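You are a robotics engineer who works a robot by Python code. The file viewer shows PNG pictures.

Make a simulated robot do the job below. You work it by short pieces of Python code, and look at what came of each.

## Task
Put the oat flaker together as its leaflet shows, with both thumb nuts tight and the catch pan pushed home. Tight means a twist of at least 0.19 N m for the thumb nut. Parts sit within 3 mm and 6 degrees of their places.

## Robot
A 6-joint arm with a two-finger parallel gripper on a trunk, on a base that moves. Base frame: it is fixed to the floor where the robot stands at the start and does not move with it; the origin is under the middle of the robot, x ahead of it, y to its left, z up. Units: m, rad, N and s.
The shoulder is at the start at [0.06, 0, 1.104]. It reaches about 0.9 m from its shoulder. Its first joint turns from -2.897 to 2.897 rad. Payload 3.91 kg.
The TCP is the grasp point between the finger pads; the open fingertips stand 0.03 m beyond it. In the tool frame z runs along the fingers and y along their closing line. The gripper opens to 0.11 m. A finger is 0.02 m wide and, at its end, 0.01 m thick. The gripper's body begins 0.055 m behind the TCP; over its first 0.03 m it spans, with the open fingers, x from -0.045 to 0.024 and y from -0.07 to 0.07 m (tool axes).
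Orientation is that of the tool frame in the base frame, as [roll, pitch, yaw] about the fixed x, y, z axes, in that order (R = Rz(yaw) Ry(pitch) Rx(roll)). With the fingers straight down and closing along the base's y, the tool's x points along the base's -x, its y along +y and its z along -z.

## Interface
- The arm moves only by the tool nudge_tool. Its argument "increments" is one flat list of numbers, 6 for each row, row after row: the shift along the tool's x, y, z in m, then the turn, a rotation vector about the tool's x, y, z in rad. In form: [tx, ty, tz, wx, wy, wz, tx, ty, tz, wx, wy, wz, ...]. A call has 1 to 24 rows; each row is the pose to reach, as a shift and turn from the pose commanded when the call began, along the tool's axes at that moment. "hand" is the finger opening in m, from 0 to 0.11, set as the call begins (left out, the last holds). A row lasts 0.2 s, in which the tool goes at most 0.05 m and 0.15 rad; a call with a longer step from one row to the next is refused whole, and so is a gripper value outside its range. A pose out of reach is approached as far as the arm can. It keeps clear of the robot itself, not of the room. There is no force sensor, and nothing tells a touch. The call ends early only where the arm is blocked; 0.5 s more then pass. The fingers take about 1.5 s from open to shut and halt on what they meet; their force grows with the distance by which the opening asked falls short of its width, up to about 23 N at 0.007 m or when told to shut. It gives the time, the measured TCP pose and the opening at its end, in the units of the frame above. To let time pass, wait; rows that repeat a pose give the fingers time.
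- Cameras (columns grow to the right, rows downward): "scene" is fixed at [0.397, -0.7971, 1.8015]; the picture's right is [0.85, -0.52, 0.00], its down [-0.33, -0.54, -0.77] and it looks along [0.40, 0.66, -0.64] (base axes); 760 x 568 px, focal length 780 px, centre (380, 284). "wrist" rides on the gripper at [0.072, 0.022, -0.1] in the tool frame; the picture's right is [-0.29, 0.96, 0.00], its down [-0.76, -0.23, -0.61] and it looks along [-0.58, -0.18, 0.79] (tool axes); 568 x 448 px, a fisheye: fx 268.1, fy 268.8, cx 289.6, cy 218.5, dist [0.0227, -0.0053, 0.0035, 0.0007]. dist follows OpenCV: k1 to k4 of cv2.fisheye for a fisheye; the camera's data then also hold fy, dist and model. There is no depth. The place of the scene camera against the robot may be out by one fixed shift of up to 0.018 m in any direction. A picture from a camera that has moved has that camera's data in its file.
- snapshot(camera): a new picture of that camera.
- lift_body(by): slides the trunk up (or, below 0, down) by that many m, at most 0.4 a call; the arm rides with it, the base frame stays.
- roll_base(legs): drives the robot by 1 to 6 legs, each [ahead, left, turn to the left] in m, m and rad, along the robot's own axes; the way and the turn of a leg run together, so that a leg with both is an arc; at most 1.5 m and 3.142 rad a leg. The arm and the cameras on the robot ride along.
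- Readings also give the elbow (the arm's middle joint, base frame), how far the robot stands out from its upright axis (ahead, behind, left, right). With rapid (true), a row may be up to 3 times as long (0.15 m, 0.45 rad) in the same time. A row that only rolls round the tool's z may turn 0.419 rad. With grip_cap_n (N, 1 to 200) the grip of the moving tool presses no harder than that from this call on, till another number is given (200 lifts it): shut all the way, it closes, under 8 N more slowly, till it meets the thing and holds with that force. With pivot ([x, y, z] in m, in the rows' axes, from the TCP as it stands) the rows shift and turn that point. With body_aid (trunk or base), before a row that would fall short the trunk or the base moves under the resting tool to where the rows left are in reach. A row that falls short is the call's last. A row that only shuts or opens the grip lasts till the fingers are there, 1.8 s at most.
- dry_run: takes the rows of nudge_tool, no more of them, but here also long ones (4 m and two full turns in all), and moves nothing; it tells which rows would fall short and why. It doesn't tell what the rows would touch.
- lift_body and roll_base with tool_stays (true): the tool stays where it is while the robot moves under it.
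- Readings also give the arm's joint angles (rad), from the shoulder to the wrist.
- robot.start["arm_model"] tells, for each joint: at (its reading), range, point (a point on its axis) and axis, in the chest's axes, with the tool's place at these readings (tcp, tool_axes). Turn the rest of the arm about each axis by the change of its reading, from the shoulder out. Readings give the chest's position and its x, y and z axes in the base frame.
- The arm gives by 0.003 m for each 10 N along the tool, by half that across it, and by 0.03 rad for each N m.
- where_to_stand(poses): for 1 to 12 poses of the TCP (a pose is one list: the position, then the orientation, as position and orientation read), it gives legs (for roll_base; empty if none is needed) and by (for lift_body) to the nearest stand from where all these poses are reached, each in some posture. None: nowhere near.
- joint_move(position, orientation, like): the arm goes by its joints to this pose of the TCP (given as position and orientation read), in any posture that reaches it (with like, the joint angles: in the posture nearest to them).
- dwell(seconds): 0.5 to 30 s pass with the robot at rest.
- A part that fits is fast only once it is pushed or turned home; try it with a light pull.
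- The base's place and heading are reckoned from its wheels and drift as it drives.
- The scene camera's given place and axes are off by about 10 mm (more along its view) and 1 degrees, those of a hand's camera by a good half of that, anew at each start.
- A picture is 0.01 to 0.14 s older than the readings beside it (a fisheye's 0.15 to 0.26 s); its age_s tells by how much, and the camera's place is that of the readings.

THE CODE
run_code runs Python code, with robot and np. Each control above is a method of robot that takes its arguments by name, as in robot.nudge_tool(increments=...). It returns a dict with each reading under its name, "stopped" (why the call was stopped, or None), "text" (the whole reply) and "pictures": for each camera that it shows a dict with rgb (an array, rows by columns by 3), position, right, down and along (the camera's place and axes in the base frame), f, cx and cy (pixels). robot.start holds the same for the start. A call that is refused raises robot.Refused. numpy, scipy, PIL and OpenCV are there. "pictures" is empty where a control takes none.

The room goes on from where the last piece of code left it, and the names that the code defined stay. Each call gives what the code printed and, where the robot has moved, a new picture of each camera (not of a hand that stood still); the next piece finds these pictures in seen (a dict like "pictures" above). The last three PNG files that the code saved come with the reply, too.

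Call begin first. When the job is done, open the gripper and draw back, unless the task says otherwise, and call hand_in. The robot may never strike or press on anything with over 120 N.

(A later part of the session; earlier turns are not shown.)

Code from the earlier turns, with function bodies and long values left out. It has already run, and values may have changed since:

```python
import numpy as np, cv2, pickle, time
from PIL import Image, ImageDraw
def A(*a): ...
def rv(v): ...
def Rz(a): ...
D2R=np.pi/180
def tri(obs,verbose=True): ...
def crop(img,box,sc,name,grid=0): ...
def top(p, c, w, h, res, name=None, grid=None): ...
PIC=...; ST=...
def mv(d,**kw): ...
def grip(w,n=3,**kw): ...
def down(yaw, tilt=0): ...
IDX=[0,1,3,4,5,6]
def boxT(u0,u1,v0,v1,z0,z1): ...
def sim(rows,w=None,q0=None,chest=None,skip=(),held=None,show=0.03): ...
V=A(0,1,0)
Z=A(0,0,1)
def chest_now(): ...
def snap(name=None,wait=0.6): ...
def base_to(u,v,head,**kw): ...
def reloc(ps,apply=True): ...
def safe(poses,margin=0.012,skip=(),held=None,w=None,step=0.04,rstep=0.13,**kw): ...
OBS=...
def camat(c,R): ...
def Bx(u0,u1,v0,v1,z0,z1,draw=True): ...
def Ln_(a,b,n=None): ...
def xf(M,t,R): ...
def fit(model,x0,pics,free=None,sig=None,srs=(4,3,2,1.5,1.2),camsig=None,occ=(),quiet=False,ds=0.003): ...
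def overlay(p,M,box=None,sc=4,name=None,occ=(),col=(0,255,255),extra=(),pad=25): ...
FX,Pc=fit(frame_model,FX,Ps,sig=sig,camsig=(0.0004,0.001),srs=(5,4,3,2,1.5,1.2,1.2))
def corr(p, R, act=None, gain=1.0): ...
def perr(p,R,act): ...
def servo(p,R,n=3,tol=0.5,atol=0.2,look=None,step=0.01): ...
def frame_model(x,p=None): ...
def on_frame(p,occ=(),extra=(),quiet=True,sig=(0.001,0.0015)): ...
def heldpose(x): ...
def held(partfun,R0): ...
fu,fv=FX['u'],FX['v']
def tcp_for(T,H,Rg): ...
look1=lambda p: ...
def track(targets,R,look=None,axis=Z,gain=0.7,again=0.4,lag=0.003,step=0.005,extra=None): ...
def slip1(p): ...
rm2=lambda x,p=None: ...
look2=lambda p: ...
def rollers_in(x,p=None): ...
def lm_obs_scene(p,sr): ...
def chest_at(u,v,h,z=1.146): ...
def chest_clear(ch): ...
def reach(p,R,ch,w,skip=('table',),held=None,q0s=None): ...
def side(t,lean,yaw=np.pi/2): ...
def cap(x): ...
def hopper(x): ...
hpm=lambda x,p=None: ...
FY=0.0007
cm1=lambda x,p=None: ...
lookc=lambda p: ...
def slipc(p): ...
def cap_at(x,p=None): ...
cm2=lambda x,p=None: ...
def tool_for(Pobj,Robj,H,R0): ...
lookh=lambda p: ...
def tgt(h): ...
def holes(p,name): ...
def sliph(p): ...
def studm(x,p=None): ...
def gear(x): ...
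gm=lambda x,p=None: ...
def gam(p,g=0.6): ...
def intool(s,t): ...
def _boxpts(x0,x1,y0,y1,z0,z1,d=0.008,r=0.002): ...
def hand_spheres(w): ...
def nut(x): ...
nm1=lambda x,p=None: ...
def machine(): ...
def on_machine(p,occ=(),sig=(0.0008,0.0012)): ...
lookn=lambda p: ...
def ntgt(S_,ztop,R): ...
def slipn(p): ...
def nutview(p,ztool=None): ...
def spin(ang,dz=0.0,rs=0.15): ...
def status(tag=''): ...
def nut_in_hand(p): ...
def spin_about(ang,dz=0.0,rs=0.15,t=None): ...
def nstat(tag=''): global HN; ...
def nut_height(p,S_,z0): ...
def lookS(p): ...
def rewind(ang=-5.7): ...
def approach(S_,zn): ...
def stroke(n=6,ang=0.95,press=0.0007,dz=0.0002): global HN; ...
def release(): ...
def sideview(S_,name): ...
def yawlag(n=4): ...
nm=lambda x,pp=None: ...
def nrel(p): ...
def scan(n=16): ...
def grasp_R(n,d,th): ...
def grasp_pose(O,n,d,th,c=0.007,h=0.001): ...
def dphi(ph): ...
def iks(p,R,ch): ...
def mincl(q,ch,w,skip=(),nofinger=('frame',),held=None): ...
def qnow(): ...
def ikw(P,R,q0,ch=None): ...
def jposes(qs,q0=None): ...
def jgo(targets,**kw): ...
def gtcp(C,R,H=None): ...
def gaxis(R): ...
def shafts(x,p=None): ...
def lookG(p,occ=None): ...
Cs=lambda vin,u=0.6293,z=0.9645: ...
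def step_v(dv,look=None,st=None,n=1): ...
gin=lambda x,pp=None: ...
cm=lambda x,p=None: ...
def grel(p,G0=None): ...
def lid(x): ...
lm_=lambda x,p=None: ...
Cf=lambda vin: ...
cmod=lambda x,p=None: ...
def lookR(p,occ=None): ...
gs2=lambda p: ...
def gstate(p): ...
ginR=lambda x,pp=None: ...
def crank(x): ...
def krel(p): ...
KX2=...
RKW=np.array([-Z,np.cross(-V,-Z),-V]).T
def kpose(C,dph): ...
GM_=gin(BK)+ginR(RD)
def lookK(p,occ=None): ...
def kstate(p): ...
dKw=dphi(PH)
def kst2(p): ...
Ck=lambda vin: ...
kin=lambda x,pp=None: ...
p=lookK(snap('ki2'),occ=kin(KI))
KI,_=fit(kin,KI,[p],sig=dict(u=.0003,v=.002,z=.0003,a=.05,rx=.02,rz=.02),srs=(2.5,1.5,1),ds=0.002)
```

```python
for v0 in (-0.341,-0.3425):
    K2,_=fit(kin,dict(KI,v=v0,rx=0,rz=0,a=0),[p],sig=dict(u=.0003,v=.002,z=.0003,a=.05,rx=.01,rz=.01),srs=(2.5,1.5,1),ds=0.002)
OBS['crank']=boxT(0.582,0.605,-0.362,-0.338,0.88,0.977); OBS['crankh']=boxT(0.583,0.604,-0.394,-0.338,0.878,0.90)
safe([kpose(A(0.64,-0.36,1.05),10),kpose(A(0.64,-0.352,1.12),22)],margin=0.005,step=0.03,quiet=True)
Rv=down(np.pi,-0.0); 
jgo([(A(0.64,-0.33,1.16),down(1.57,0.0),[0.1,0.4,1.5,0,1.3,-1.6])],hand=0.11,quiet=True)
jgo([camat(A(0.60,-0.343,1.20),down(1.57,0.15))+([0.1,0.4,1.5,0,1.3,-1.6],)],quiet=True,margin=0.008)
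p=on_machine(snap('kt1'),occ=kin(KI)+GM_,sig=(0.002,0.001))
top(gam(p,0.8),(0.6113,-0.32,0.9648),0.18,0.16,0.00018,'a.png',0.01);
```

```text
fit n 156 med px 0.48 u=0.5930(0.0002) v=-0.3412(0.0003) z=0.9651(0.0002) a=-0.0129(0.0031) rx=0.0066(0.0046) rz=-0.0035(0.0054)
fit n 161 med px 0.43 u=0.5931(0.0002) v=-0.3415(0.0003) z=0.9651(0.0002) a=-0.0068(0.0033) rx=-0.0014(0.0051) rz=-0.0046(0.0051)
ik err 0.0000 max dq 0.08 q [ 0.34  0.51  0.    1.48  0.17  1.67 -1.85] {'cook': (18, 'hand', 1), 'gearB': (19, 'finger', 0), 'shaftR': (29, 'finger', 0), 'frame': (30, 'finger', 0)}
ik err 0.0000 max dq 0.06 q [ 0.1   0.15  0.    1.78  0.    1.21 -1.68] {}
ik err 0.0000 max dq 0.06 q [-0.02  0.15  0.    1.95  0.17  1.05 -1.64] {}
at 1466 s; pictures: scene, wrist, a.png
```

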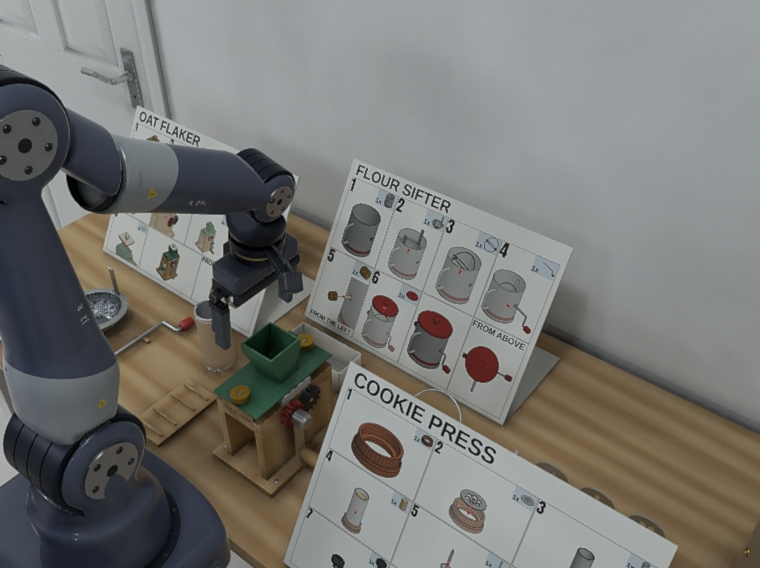

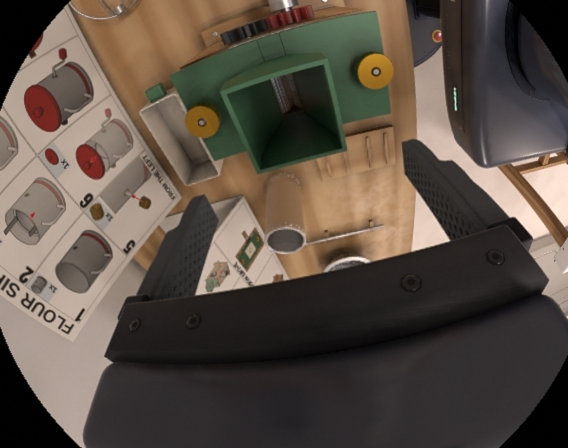

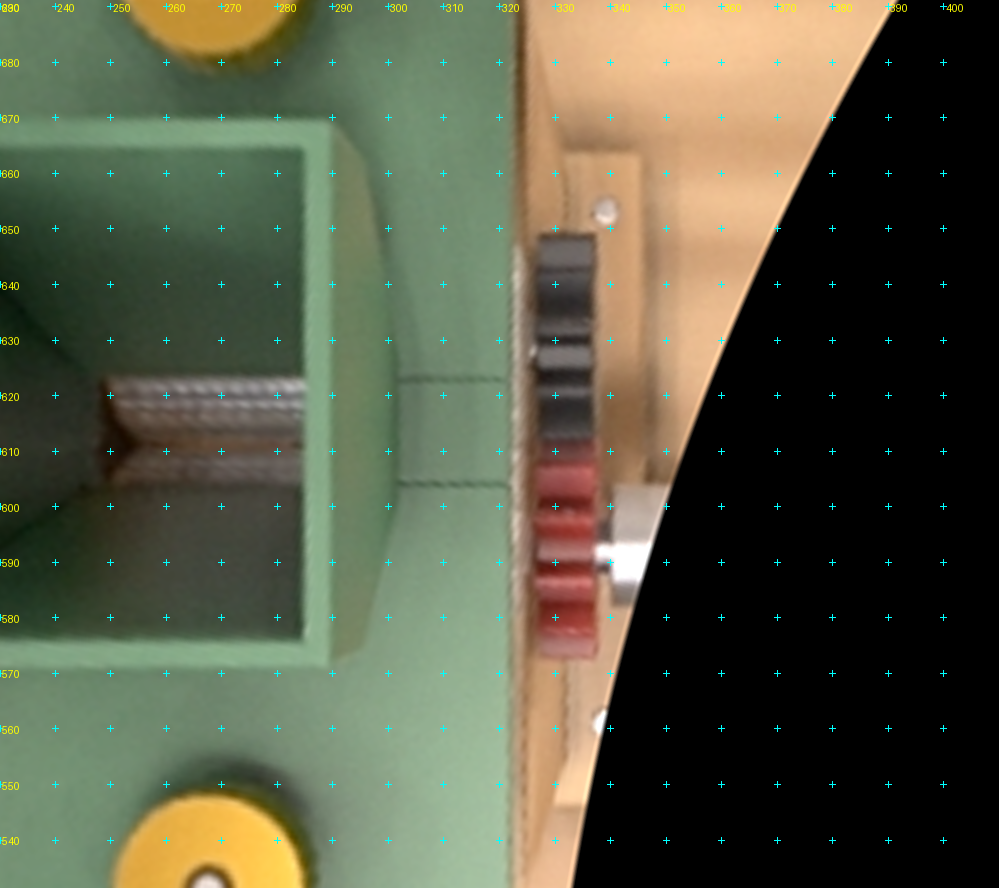

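```python
jgo([camat(A(0.595,-0.352,1.215),down(1.57,-0.3))+([0.1,0.4,1.5,0,1.3,-1.6],)],quiet=True,margin=0.008)
p=on_machine(snap('kt2'),occ=kin(KI)+GM_,sig=(0.002,0.001))
a=top(gam(p,0.8),(0.6113,-0.335,0.9648),0.13,0.16,0.0002,None,0.01)
b=top(gam(p,0.8),(0.6113,-0.335,0.89),0.13,0.16,0.0002,None,0.01)
Image.fromarray(np.hstack([a,b])).save('a.png')
L=np.array(Image.open('Ld.png')); crop(L,(380,640,860,1110),2,'b.png',20)
```

```text
ik err 0.0000 max dq 0.11 q [-0.14  0.18  0.    1.98 -0.34  1.05 -1.25] {'funnel': (21, 'finger', 2)}
at 1469 s; pictures: scene, wrist, a.png, b.png
```

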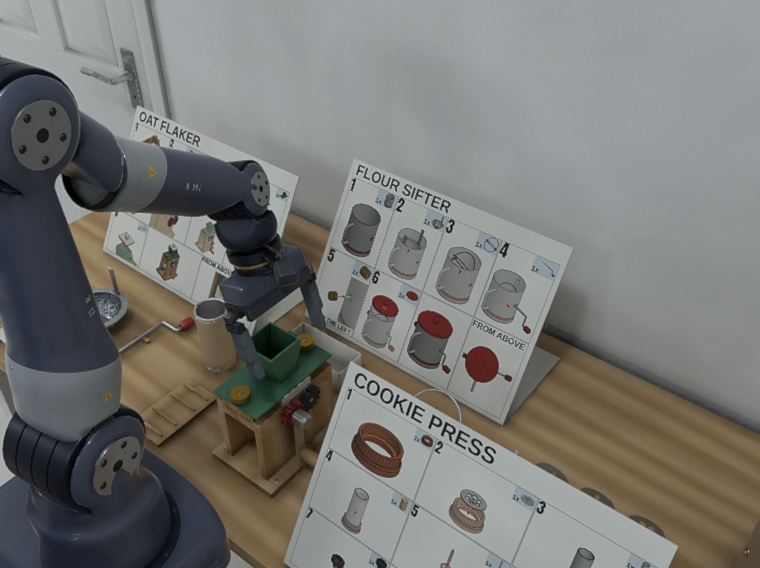

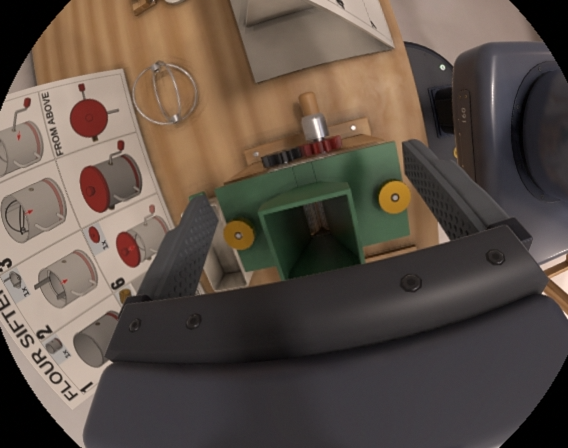

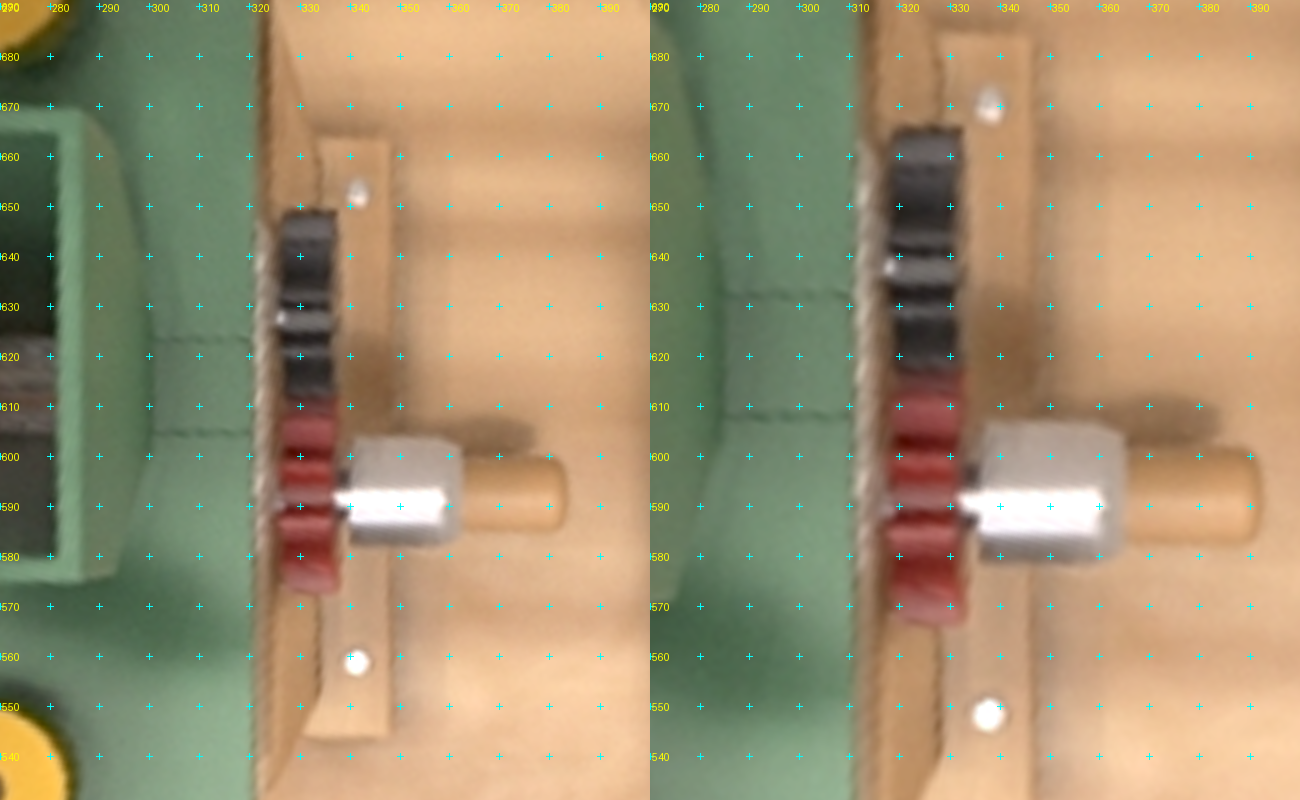

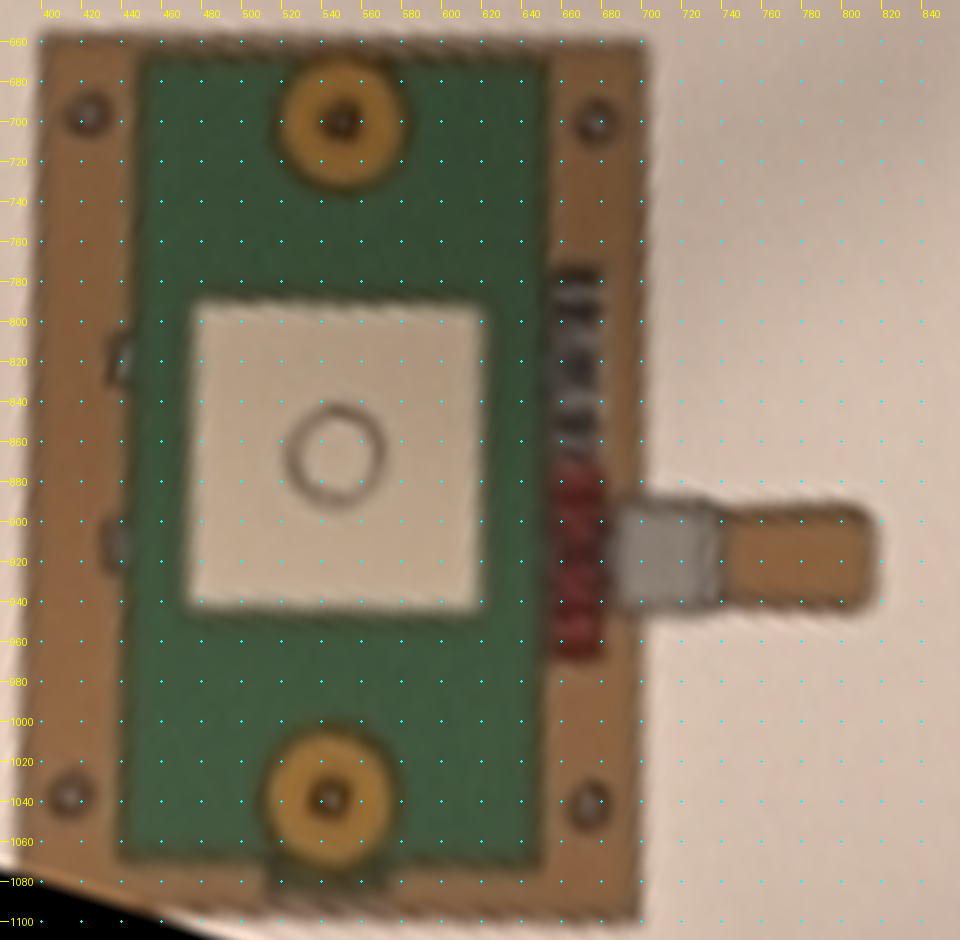

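```python
safe((ST.p+Z*0.05,ST.R),quiet=True)
jgo([(A(0.76,-0.25,1.13),down(1.57,0.0),[0,0.5,1.3,0,1.3,-1.6])],quiet=True)
safe((A(0.775,-0.27,1.0),down(1.57,0.0)),quiet=True,margin=0.008); pa=snap('pn1')
safe((A(0.775,-0.33,1.0),down(1.57,0.3)),quiet=True,margin=0.008); pb=snap('pn2')
crop(gam(pa,0.8),(170,20,430,280),4,'a.png',20); crop(gam(pb,0.8),(170,60,430,280),4,'b.png',20)
```

```text
ik err 0.0000 max dq 0.08 q [-0.14  0.09  0.    1.9  -0.32  1.21 -1.31] {}
ik err 0.0000 max dq 0.06 q [-0.1   0.49  0.    1.44  0.    1.21 -1.47] {}
ik err 0.0000 max dq 0.08 q [-0.06  0.72  0.    1.52  0.    0.89 -1.51] {'nutR': (15, 'finger', 3), 'frame': (15, 'finger', 3), 'studR': (25, 'finger', 3)}
ik err 0.0000 max dq 0.16 q [ 0.2   0.76  0.    1.49  0.36  0.98 -1.99] {'nutR': (15, 'finger', 0), 'frame': (15, 'finger', 0), 'studR': (25, 'finger', 0)}
at 1475 s; pictures: scene, wrist, a.png, b.png
```

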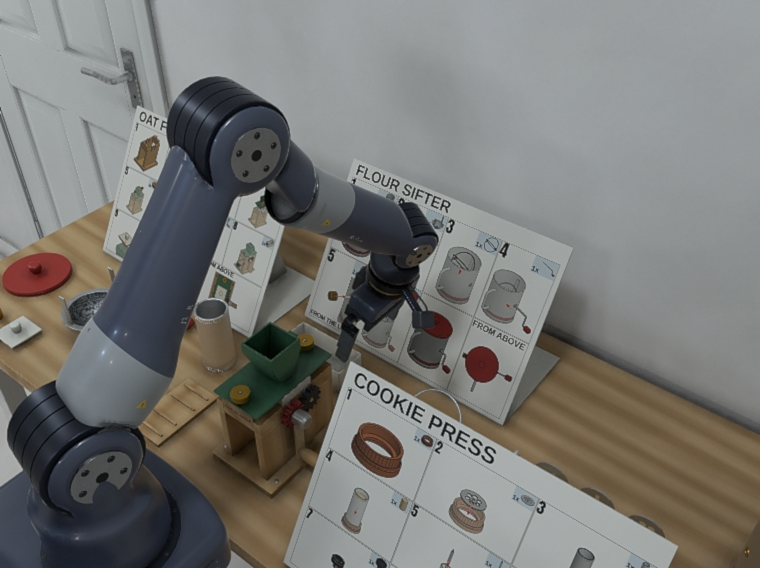

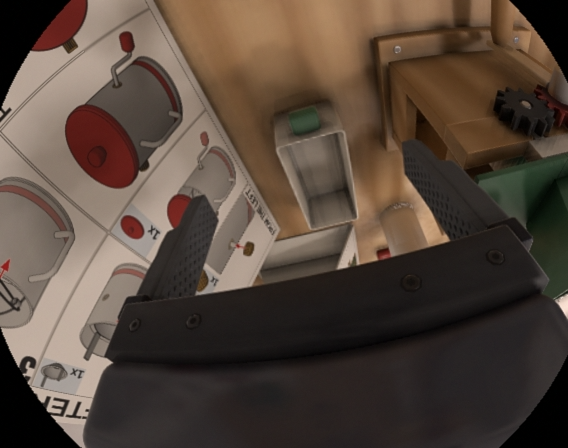

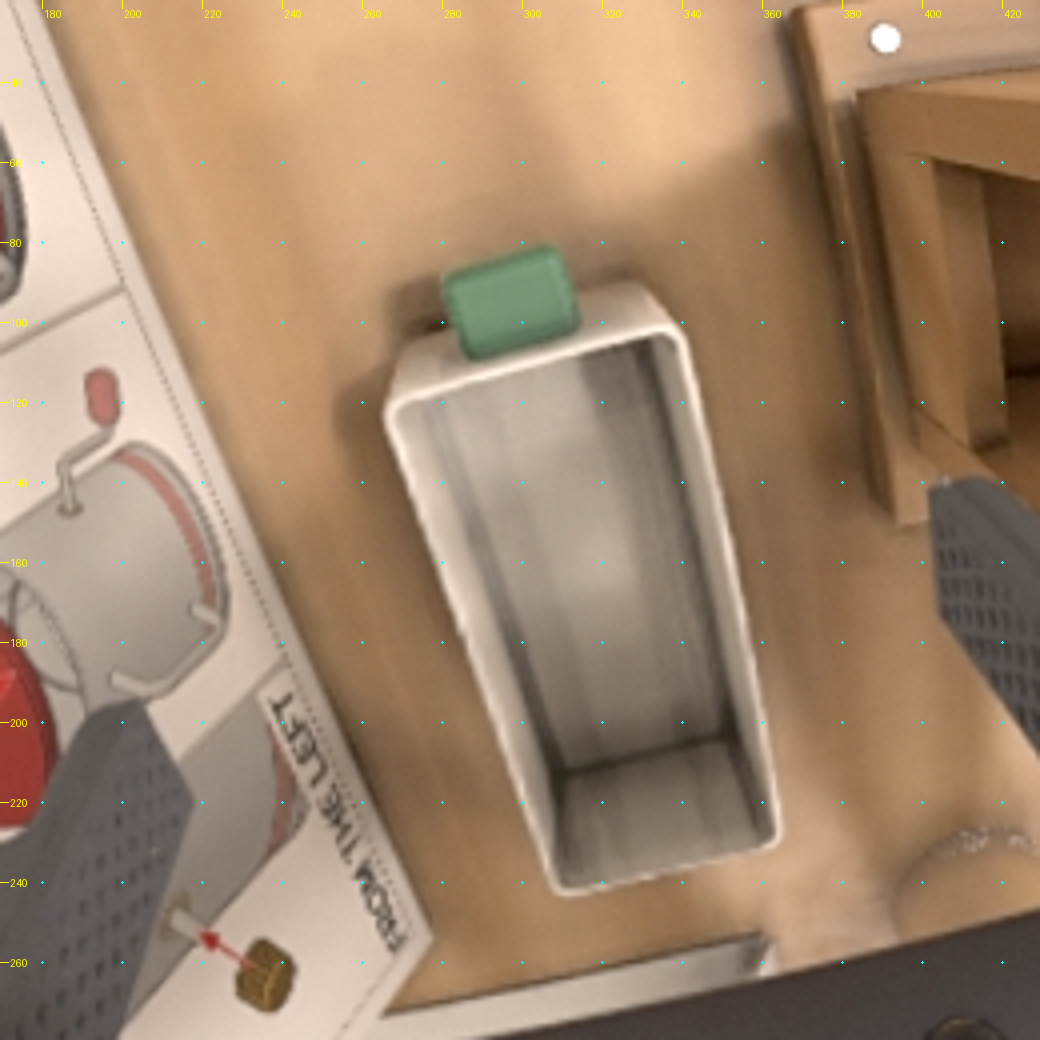

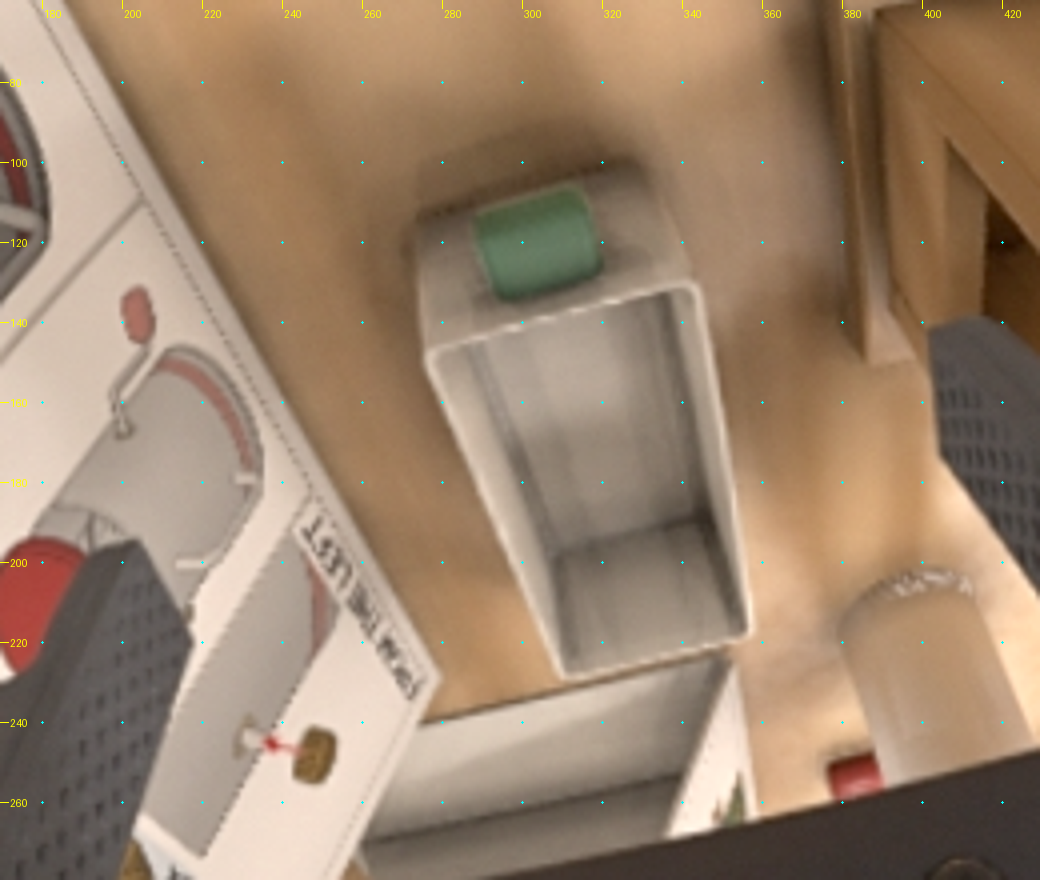

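```python
c1=tri([(pa,(265.5,121)),(pb,(275.5,147.5))]); c2=tri([(pa,(341,101.5)),(pb,(344,130))]); c3=tri([(pa,(309,244)),(pb,(310,229.5))]); c4=tri([(pa,(365.5,230)),(pb,(358,218))])
def pan(x):
    # origin: centre of the bottom; long axis local x, handle at -x
    L,Wd,H=x['L'],x['W'],x['H']; r=0.005
    M=[Bx(-L,L,-Wd,-Wd+0.002,0,H,False),Bx(-L,L,Wd-0.002,Wd,0,H,False),Bx(-L,-L+0.002,-Wd,Wd,0,H,False),Bx(L-0.002,L,-Wd,Wd,0,H,False),Bx(-L,L,-Wd,Wd,0,0.002,False)]
    for z in (0,H):
        for s in(-1,1): M+=[Ln_((-L+r,s*Wd,z),(L-r,s*Wd,z)),Ln_((s*L,-Wd+r,z),(s*L,Wd-r,z))]
    M.append(Bx(-L-x['hl'],-L,-x['hw'],x['hw'],x['h0'],x['h1']))
    return M
pm_=lambda x,p=None: xf(pan(x),A(x['u'],x['v'],x['z0']),Rz(x['a']))
c=(c1+c2+c3+c4)/4; dd=(c3+c4-c1-c2)/2
PX=dict(u=c[0],v=c[1],z0=0.850,a=np.arctan2(dd[1],dd[0]),L=np.linalg.norm(dd[:2])/2,W=np.linalg.norm((c1-c2)[:2])/2,H=c[2]-0.85,hl=0.016,hw=0.012,h0=0.03,h1=0.042); print(PX)
pics=[gam(on_frame(PIC[k],sig=(0.002,0.001)),0.8) for k in ('pn1','pn2','ck2','b5')]
PX,pc=fit(pm_,PX,pics,sig=dict(u=.002,v=.003,a=.03,L=.004,W=.001,H=.004,hl=.003,hw=.002,h0=.005,h1=.005),camsig=(0.0005,0.001),srs=(4,3,2,1.5,1.2),occ=frame_model(FX)+machine())
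overlay(pc[0],pm_(PX),name='a.png'); overlay(pc[1],pm_(PX),name='b.png'); overlay(pc[2],pm_(PX),name='c.png')
```

```text
tri [ 0.7966 -0.2922  0.8985] [[0.5, -0.1], [-0.5, 0.2]]
tri [ 0.7388 -0.291   0.898 ] [[-0.1, 0.0], [0.1, -0.0]]
tri [ 0.7971 -0.1619  0.8966] [[0.3, -0.1], [-0.3, 0.1]]
tri [ 0.7389 -0.1636  0.8977] [[0.3, -0.1], [-0.3, 0.0]]
{'u': np.float64(0.7678214217082582), 'v': np.float64(-0.227194409404217), 'z0': 0.85, 'a': np.float64(1.5684157734598276), 'L': np.float64(0.06442229772572064), 'W': np.float64(0.028923630893202372), 'H': np.float64(0.047697365635266165), 'hl': 0.016, 'hw': 0.012, 'h0': 0.03, 'h1': 0.042}
fit n 535 med px 0.29 u=0.7678(0.0003) v=-0.2282(0.0004) a=1.5715(0.0013) L=0.0647(0.0001) W=0.0294(0.0001) H=0.0488(0.0003) hl=0.0170(0.0002) hw=0.0111(0.0001) h0=0.0322(0.0005) h1=0.0417(0.0004)
  cams mm/deg [[-0.5, -0.68, -0.17, -0.02, 0.02, 0.01], [0.5, 0.06, -0.11, -0.03, -0.02, -0.04], [0.2, -0.14, 0.08, 0.0, -0.02, -0.01], [-0.21, 0.78, -0.06, 0.06, 0.02, 0.06]]
at 1475 s; pictures: a.png, b.png, c.png
```

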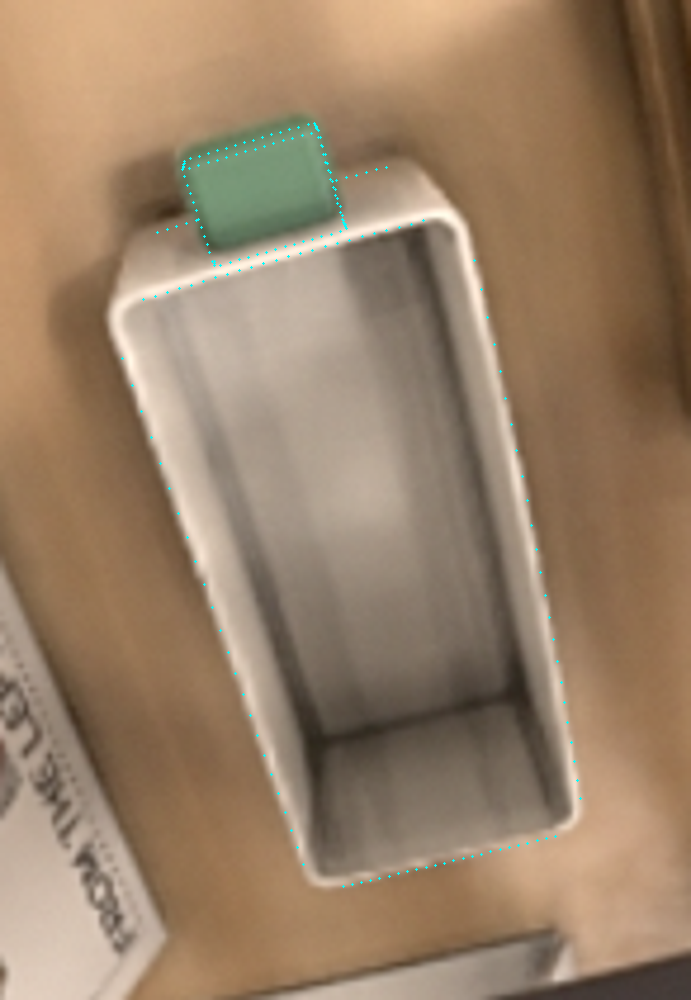

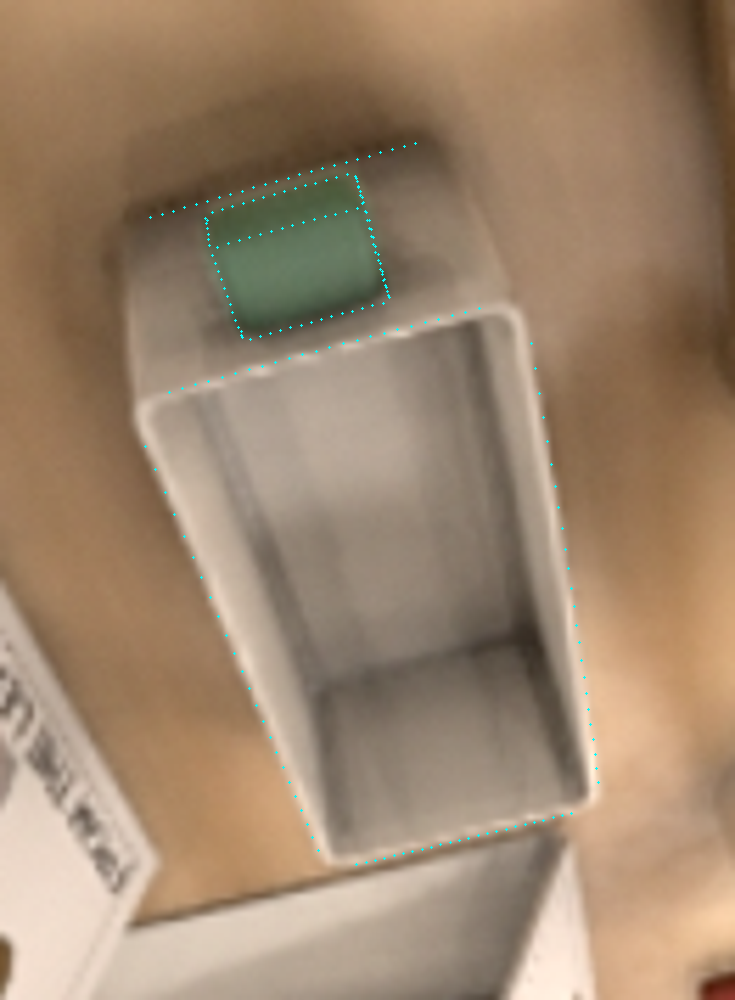

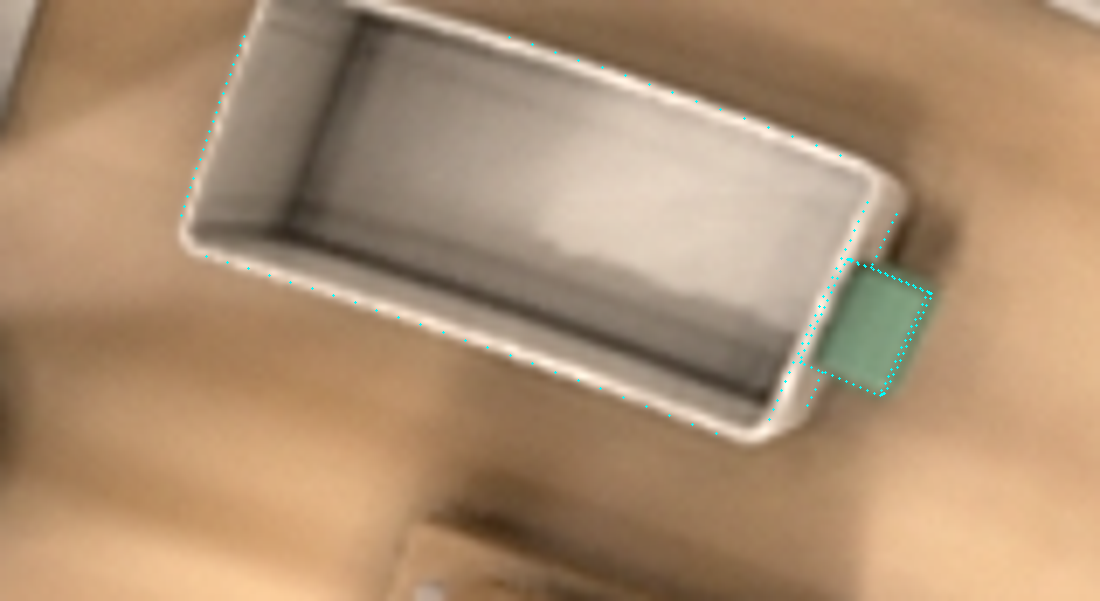

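```python
PX.update(L=0.066,v=-0.2293,hl=0.016,h1=0.040,h0=0.03)
PX,pc=fit(pm_,PX,pics,sig=dict(u=.001,v=.001,a=.01,L=.001,W=.001,H=.002,hl=.002,hw=.001,h0=.003,h1=.003),camsig=(0.0005,0.001),srs=(1.5,1.2,1),occ=frame_model(FX)+machine())
overlay(pc[0],pm_(PX),name='a.png')
OBS['pan']=(A(PX['u'],PX['v'],0.875),Rz(PX['a']),A(PX['L'],PX['W'],0.025))
TP=25*D2R; OFFP=A(-0.066+0.030-0.0063,0,0.047)
def panpose(c,a): R=down(a,TP); return np.array(c)+Rz(a)@OFFP-R@A(0,FY,0),R
P,R=panpose(A(PX['u'],PX['v'],0.850),PX['a'])
for q in iks(P,R,chest_now())[:1]: print('pick',np.round(q[IDX],2),mincl(q,chest_now(),0.078,skip=('pan',),nofinger=()))
for b in [(-0.1,-0.285,0,1.146),(-0.1,-0.285,0,0.95),(0.05,0.05,-0.3,1.146),(0.1,0.05,0,1.146),(-0.05,-0.05,0,1.0)]:
    ch=chest_at(*b); print(b,chest_clear(ch))
    for uc in (0.445,0.548):
        P,R=panpose(A(uc,fv,0.866),0)
        for q in iks(P,R,ch)[:2]: print('   ',uc,np.round(q[IDX],2),mincl(q,ch,0.07,nofinger=()))
```

```text
fit n 497 med px 0.29 u=0.7678(0.0003) v=-0.2297(0.0004) a=1.5729(0.0014) L=0.0656(0.0002) W=0.0292(0.0001) H=0.0498(0.0005) hl=0.0164(0.0002) hw=0.0109(0.0001) h0=0.0323(0.0006) h1=0.0409(0.0005)
  cams mm/deg [[-0.36, 0.28, -0.5, -0.01, 0.01, 0.04], [0.38, 0.07, 0.06, -0.0, -0.01, -0.05], [0.16, -0.16, -0.1, -0.02, -0.02, -0.01], [-0.17, -0.1, 0.27, -0.01, 0.0, 0.0]]
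pick [ 0.13  0.99  1.53  0.63  0.8  -2.19] (np.float64(0.004741641944103814), 'whisk/cam')
(-0.1, -0.285, 0, 1.146) (np.float64(0.36946245005134964), 'table')
    0.445 [-0.    0.82  1.9   0.03 -0.01 -0.03] (np.float64(0.042798768687947415), 'table/finger')
    0.548 [-0.    0.95  1.54 -0.    0.22  0.  ] (np.float64(0.005693759136818467), 'frame/finger')
(-0.1, -0.285, 0, 0.95) (np.float64(0.3666277279244209), 'table')
    0.445 [-0.    0.33  1.81 -0.    0.57  0.  ] (np.float64(0.04280235649888753), 'table/finger')
    0.548 [-0.    0.57  1.46 -0.    0.68  0.  ] (np.float64(0.005695177245754413), 'frame/finger')
(0.05, 0.05, -0.3, 1.146) (np.float64(0.2125926344146212), 'table')
    0.445 [ 0.69  0.84  1.82  1.03  0.42 -1.93] (np.float64(0.04280185304969136), 'table/finger')
    0.445 [ 0.69  0.84  1.82 -2.11 -0.42  1.21] (np.float64(0.042800055544306576), 'table/finger')
    0.548 [ 0.49  0.93  1.59  0.81  0.43 -1.5 ] (np.float64(0.0056934072693011215), 'frame/finger')
    0.548 [ 0.49  0.93  1.59 -2.34 -0.43  1.64] (np.float64(0.005693426456750862), 'frame/finger')
(0.1, 0.05, 0, 1.146) (np.float64(0.1751435369157789), 'table')
    0.445 [ 1.13  0.83  1.85  1.01  0.47 -2.06] (np.float64(0.04280073343778016), 'table/finger')
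    0.445 [ 1.14  0.83  1.85 -2.13 -0.47  1.08] (np.float64(0.04280022487759262), 'table/finger')
    0.548 [ 0.91  0.9   1.67  0.88  0.45 -1.69] (np.float64(0.0056936195499655015), 'frame/finger')
    0.548 [ 0.91  0.9   1.67 -2.26 -0.45  1.45] (np.float64(0.005693399040691106), 'frame/finger')
(-0.05, -0.05, 0, 1.0) (np.float64(0.31399999999999995), 'table')
    0.445 [ 0.65  0.49  1.77  0.49  0.58 -1.02] (np.float64(0.0428002034725998), 'table/finger')
    0.445 [ 0.65  0.49  1.77 -2.66 -0.58  2.12] (np.float64(0.04279710456973747), 'table/finger')
    0.548 [ 0.52  0.67  1.46  0.35  0.65 -0.76] (np.float64(0.0056933198139310645), 'frame/finger')
    0.548 [ 0.52  0.67  1.46 -2.79 -0.65  2.38] (np.float64(0.005693308137499798), 'frame/finger')
at 1475 s; pictures: a.png
```

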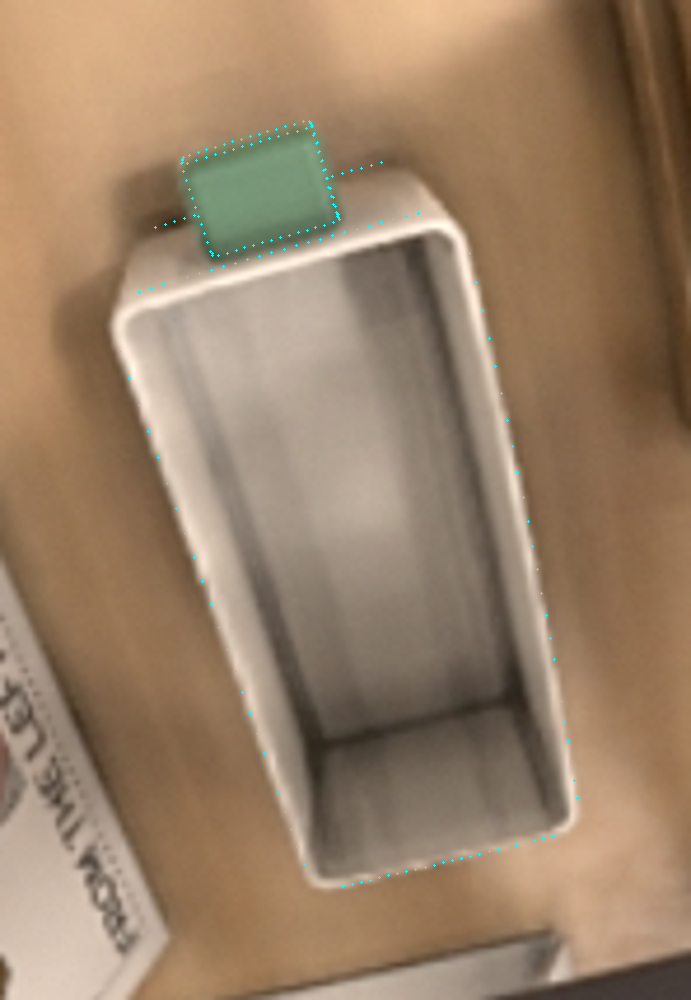

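```python
TP=20*D2R; OFFP=A(-0.066+0.030-0.005,0,0.047)
P,R=panpose(A(PX['u'],PX['v'],0.850),PX['a']); print(P)
safe([(P+Z*0.11,R),(P+Z*0.05,R)],hand=0.078,margin=0.008,step=0.02)
p=snap('pn3'); ST.pic=p
def prel(p):
    x,_=fit(pm_,PX,[gam(p,0.8)],sig=dict(u=.002,v=.002,a=.01),quiet=True,srs=(3,2,1.2,1)); ST.px=x; return 'pan %.4f %.4f a %.4f'%(x['u'],x['v'],x['a'])
print(prel(p)); PX=ST.px
P,R=panpose(A(PX['u'],PX['v'],0.850),PX['a']); sim([(P,R)],skip=('pan',))
track([P+Z*h for h in (0.03,0.012,0.0)],R,extra=prel,step=0.008)
overlay(gam(ST.pic,0.8),pm_(ST.px),name='a.png')
```

```text
[ 0.7686 -0.2707  0.897 ]
ik err 0.0000 max dq 0.04 q [ 0.1   0.85  0.    1.55  0.48  0.83 -2.01] {'pan': (18, 'finger', 6), 'nutR': (22, 'hand', 6), 'frame': (22, 'hand', 6)}
 t 1477.3 p [ 0.7685 -0.2717  0.9478] err mm [-0.1 -1.   0.8] deg [-0.1  0.  -0.2] w 0.0779 q [ 0.1   0.85  0.    1.55  0.48  0.83 -2.01] 
pan 0.7679 -0.2293 a 1.5695
ik err 0.0000 max dq 0.00 q [ 0.1   0.97  0.    1.54  0.53  0.74 -2.08] {'table': (14, 'finger', 0), 'whisk': (17, 'cam', 0), 'nutR': (22, 'hand', 0), 'frame': (22, 'hand', 0), 'sif': (27, 'finger', 0)}
  at [ 0.7686 -0.2703  0.927 ] err [ 0.4   0.24 -0.27] [-0.06 -0.   -0.11] w 0.0779 pan 0.7683 -0.2286 a 1.5670
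  at [ 0.7686 -0.2703  0.909 ] err [-0.17 -0.47 -0.03] [-0.08  0.06 -0.07] w 0.0779 pan 0.7681 -0.2291 a 1.5678
  at [ 0.7686 -0.2703  0.897 ] err [0.38 0.78 0.56] [-0.1   0.   -0.07] w 0.0779 pan 0.7680 -0.2288 a 1.5655
at 1482 s; pictures: scene, wrist, a.png
```

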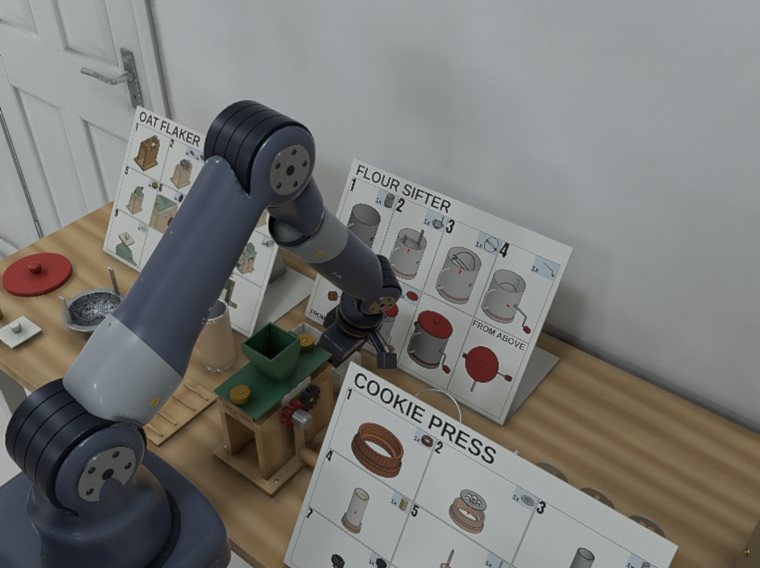

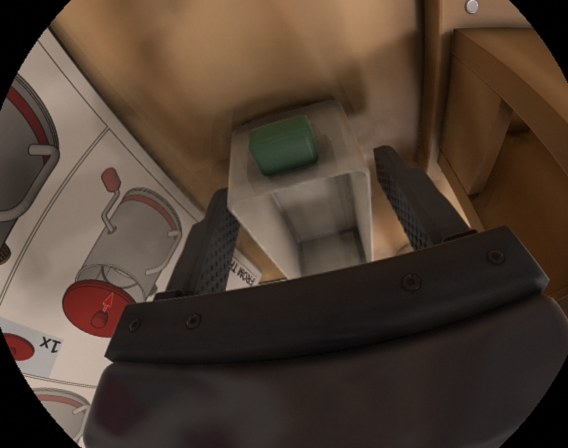

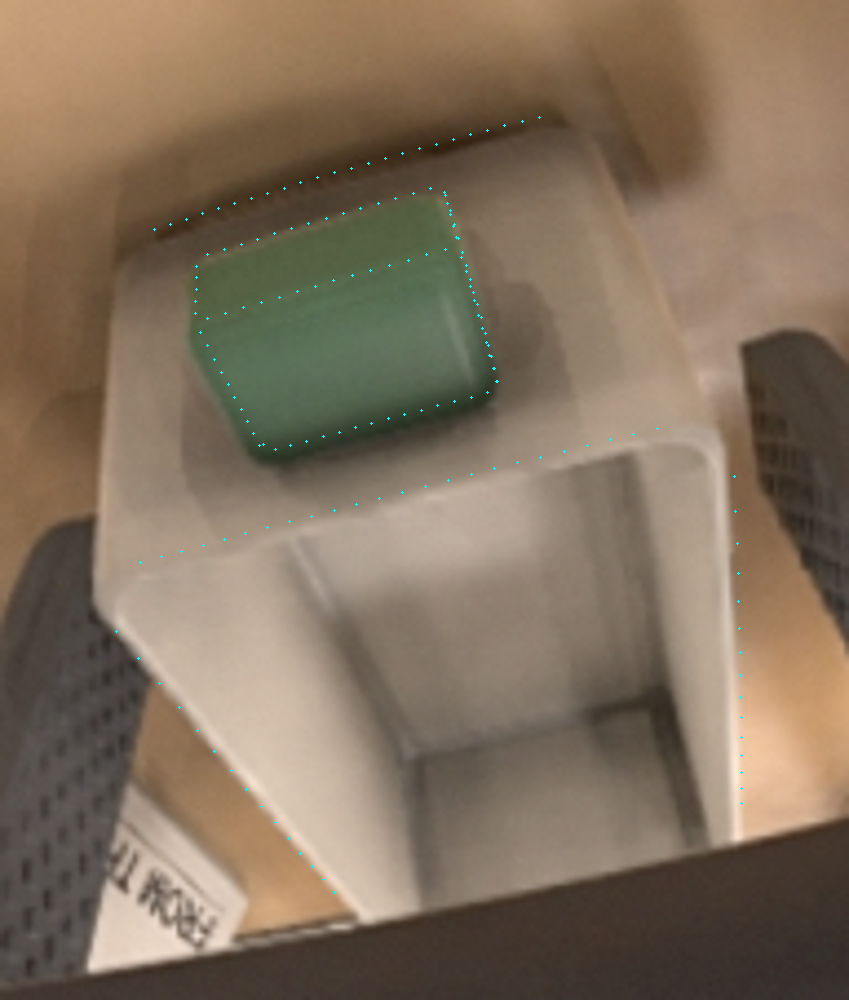

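```python
PIC['pn4']=ST.pic
grip(0.0,n=4,grip_cap_n=6,quiet=True); grip(0.0,n=3,grip_cap_n=200)
p0=snap('pn5')
PX2,pc=fit(pm_,ST.px,[gam(PIC[k],0.8) for k in ('pn1','pn2','pn3','pn4')],sig=dict(u=.001,v=.001,a=.01,L=.001,W=.001,H=.002,hl=.002,hw=.001,h0=.003,h1=.003,z0=.0007),camsig=(0.0004,0.001),srs=(3,2,1.5,1.2,1))
P5,_=fit(pm_,PX2,[gam(p0,0.8)],sig=dict(u=.002,v=.002,a=.01),srs=(3,2,1.2,1))
tg=p0['R'].T@(A(P5['u'],P5['v'],P5['z0'])-p0['tcp']); R0G=p0['R'].T@Rz(P5['a']); print(tg,'pan axis in tool',R0G[:,0])
hg=held(lambda x: pan(PX2),R0G); HG=dict(x=tg[0],y=tg[1],z=tg[2],rx=0,ry=0,rz=0)
mv([0,0,0.02],step=0.005,quiet=True); p1=snap('pn6')
Image.fromarray(np.hstack([gam(q,0.7)['rgb'][80:290,200:400] for q in (p0,p1)])).resize((1200,630),Image.BICUBIC).save('a.png')
```

```text
t 1485.8 p [ 0.7691 -0.2695  0.8979] err mm [-0.1  0.2  0.7] deg [-0.1  0.  -0.1] w 0.0581 q [ 0.09  0.96  0.    1.54  0.53  0.74 -2.08] 
fit n 485 med px 0.25 u=0.7680(0.0002) v=-0.2287(0.0004) a=1.5711(0.0010) L=0.0648(0.0002) W=0.0292(0.0001) H=0.0502(0.0003) hl=0.0169(0.0002) hw=0.0114(0.0001) h0=0.0325(0.0004) h1=0.0407(0.0003) z0=0.8495(0.0005)
  cams mm/deg [[-0.31, 0.01, -0.16, -0.01, 0.02, 0.01], [0.24, -0.0, 0.07, -0.01, -0.01, -0.04], [0.08, 0.06, 0.03, 0.01, -0.0, 0.01], [-0.01, -0.08, 0.21, 0.02, -0.0, 0.01]]
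fit n 78 med px 0.50 u=0.7684(0.0001) v=-0.2283(0.0001) a=1.5714(0.0022)
[-0.0223  0.0007  0.0595] pan axis in tool [-0.9396 -0.0002  0.3422]
at 1488 s; pictures: scene, wrist, a.png
```

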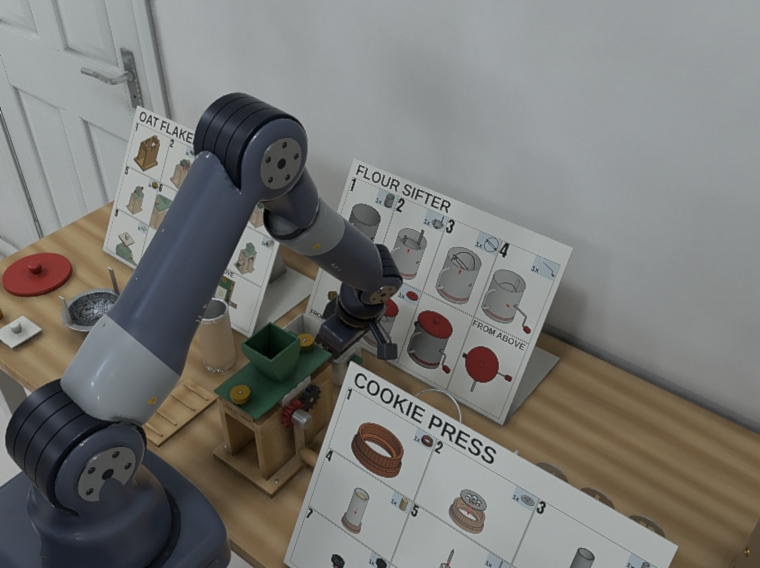

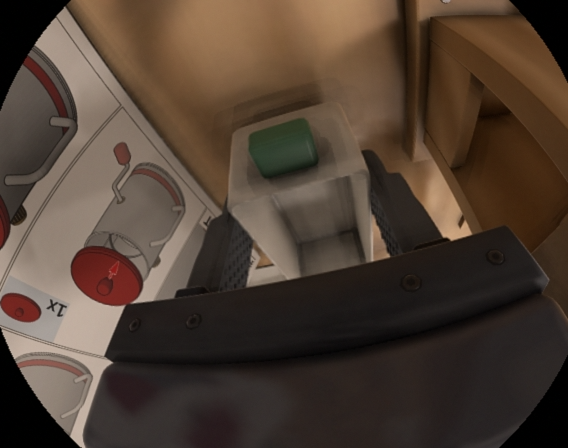

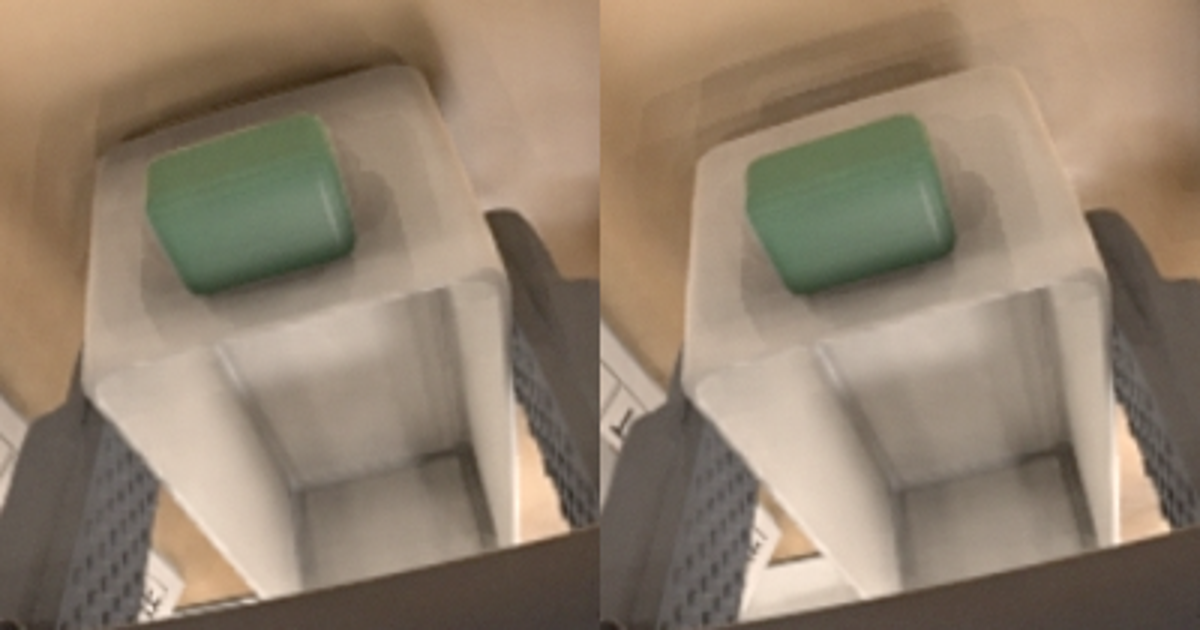

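```python
OBS.pop('pan'); t,Rh=heldpose(HG)
HLD=[tuple(t+R0G@A(x,y,z))+(0.012,) for x in (-0.07,-0.03,0.0,0.03,0.056) for y in (-0.02,0.02) for z in (0.01,0.04)]
R=ST.R
safe([(ST.p+Z*0.12,R),(A(0.75,-0.26,1.20),R),(A(0.70,-0.25,1.24),down(0.8,TP*0.6)),(A(0.66,-0.285,1.25),down(0,TP))],held=HLD,margin=0.006,skip=('table',),step=0.03,rstep=0.1)
base_to(-0.07,-0.285,0.0)
safe((A(0.42,-0.285,1.18),down(0,TP)),held=HLD,quiet=True)
p=snap('b6'); pm=on_frame(gam(p,0.8),occ=hg(HG,p),extra=machine(),sig=(0.004,0.003),quiet=False); overlay(pm,frame_model(FX)+machine(),name='a.png',occ=hg(HG,pm))
try: reloc([p],apply=False)
except Exception as e: print(e)
```

```text
ik err 0.0000 max dq 0.13 q [-0.04 -0.07  0.    1.74 -0.01  1.12  0.04] {'nutR': (23, 'hand', 0), 'frame': (23, 'hand', 0)}
 t 1495.0 p [ 0.6593 -0.2854  1.2502] err mm [-0.7 -0.4  0.2] deg [-0.1 -0.1  0.1] w 0.0581 q [-0.04 -0.07  0.    1.74 -0.02  1.12  0.04] 
base [-0.0681 -0.289  -0.004 ] tcp [ 0.3424 -0.2767  1.2502] None t 1497.2
ik err 0.0000 max dq 0.09 q [-0.01  0.21  0.    1.69 -0.    0.89  0.01] {}
fit n 132 med px 0.23 
  cams mm/deg [[-0.08, -0.03, 0.89, -0.0, 0.02, -0.04]]
reloc mm [-2.5717  0.1812] deg -0.04991417341570739 n [29] med px 0.07677741561144558
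at 1499 s; pictures: scene, wrist, a.png
```

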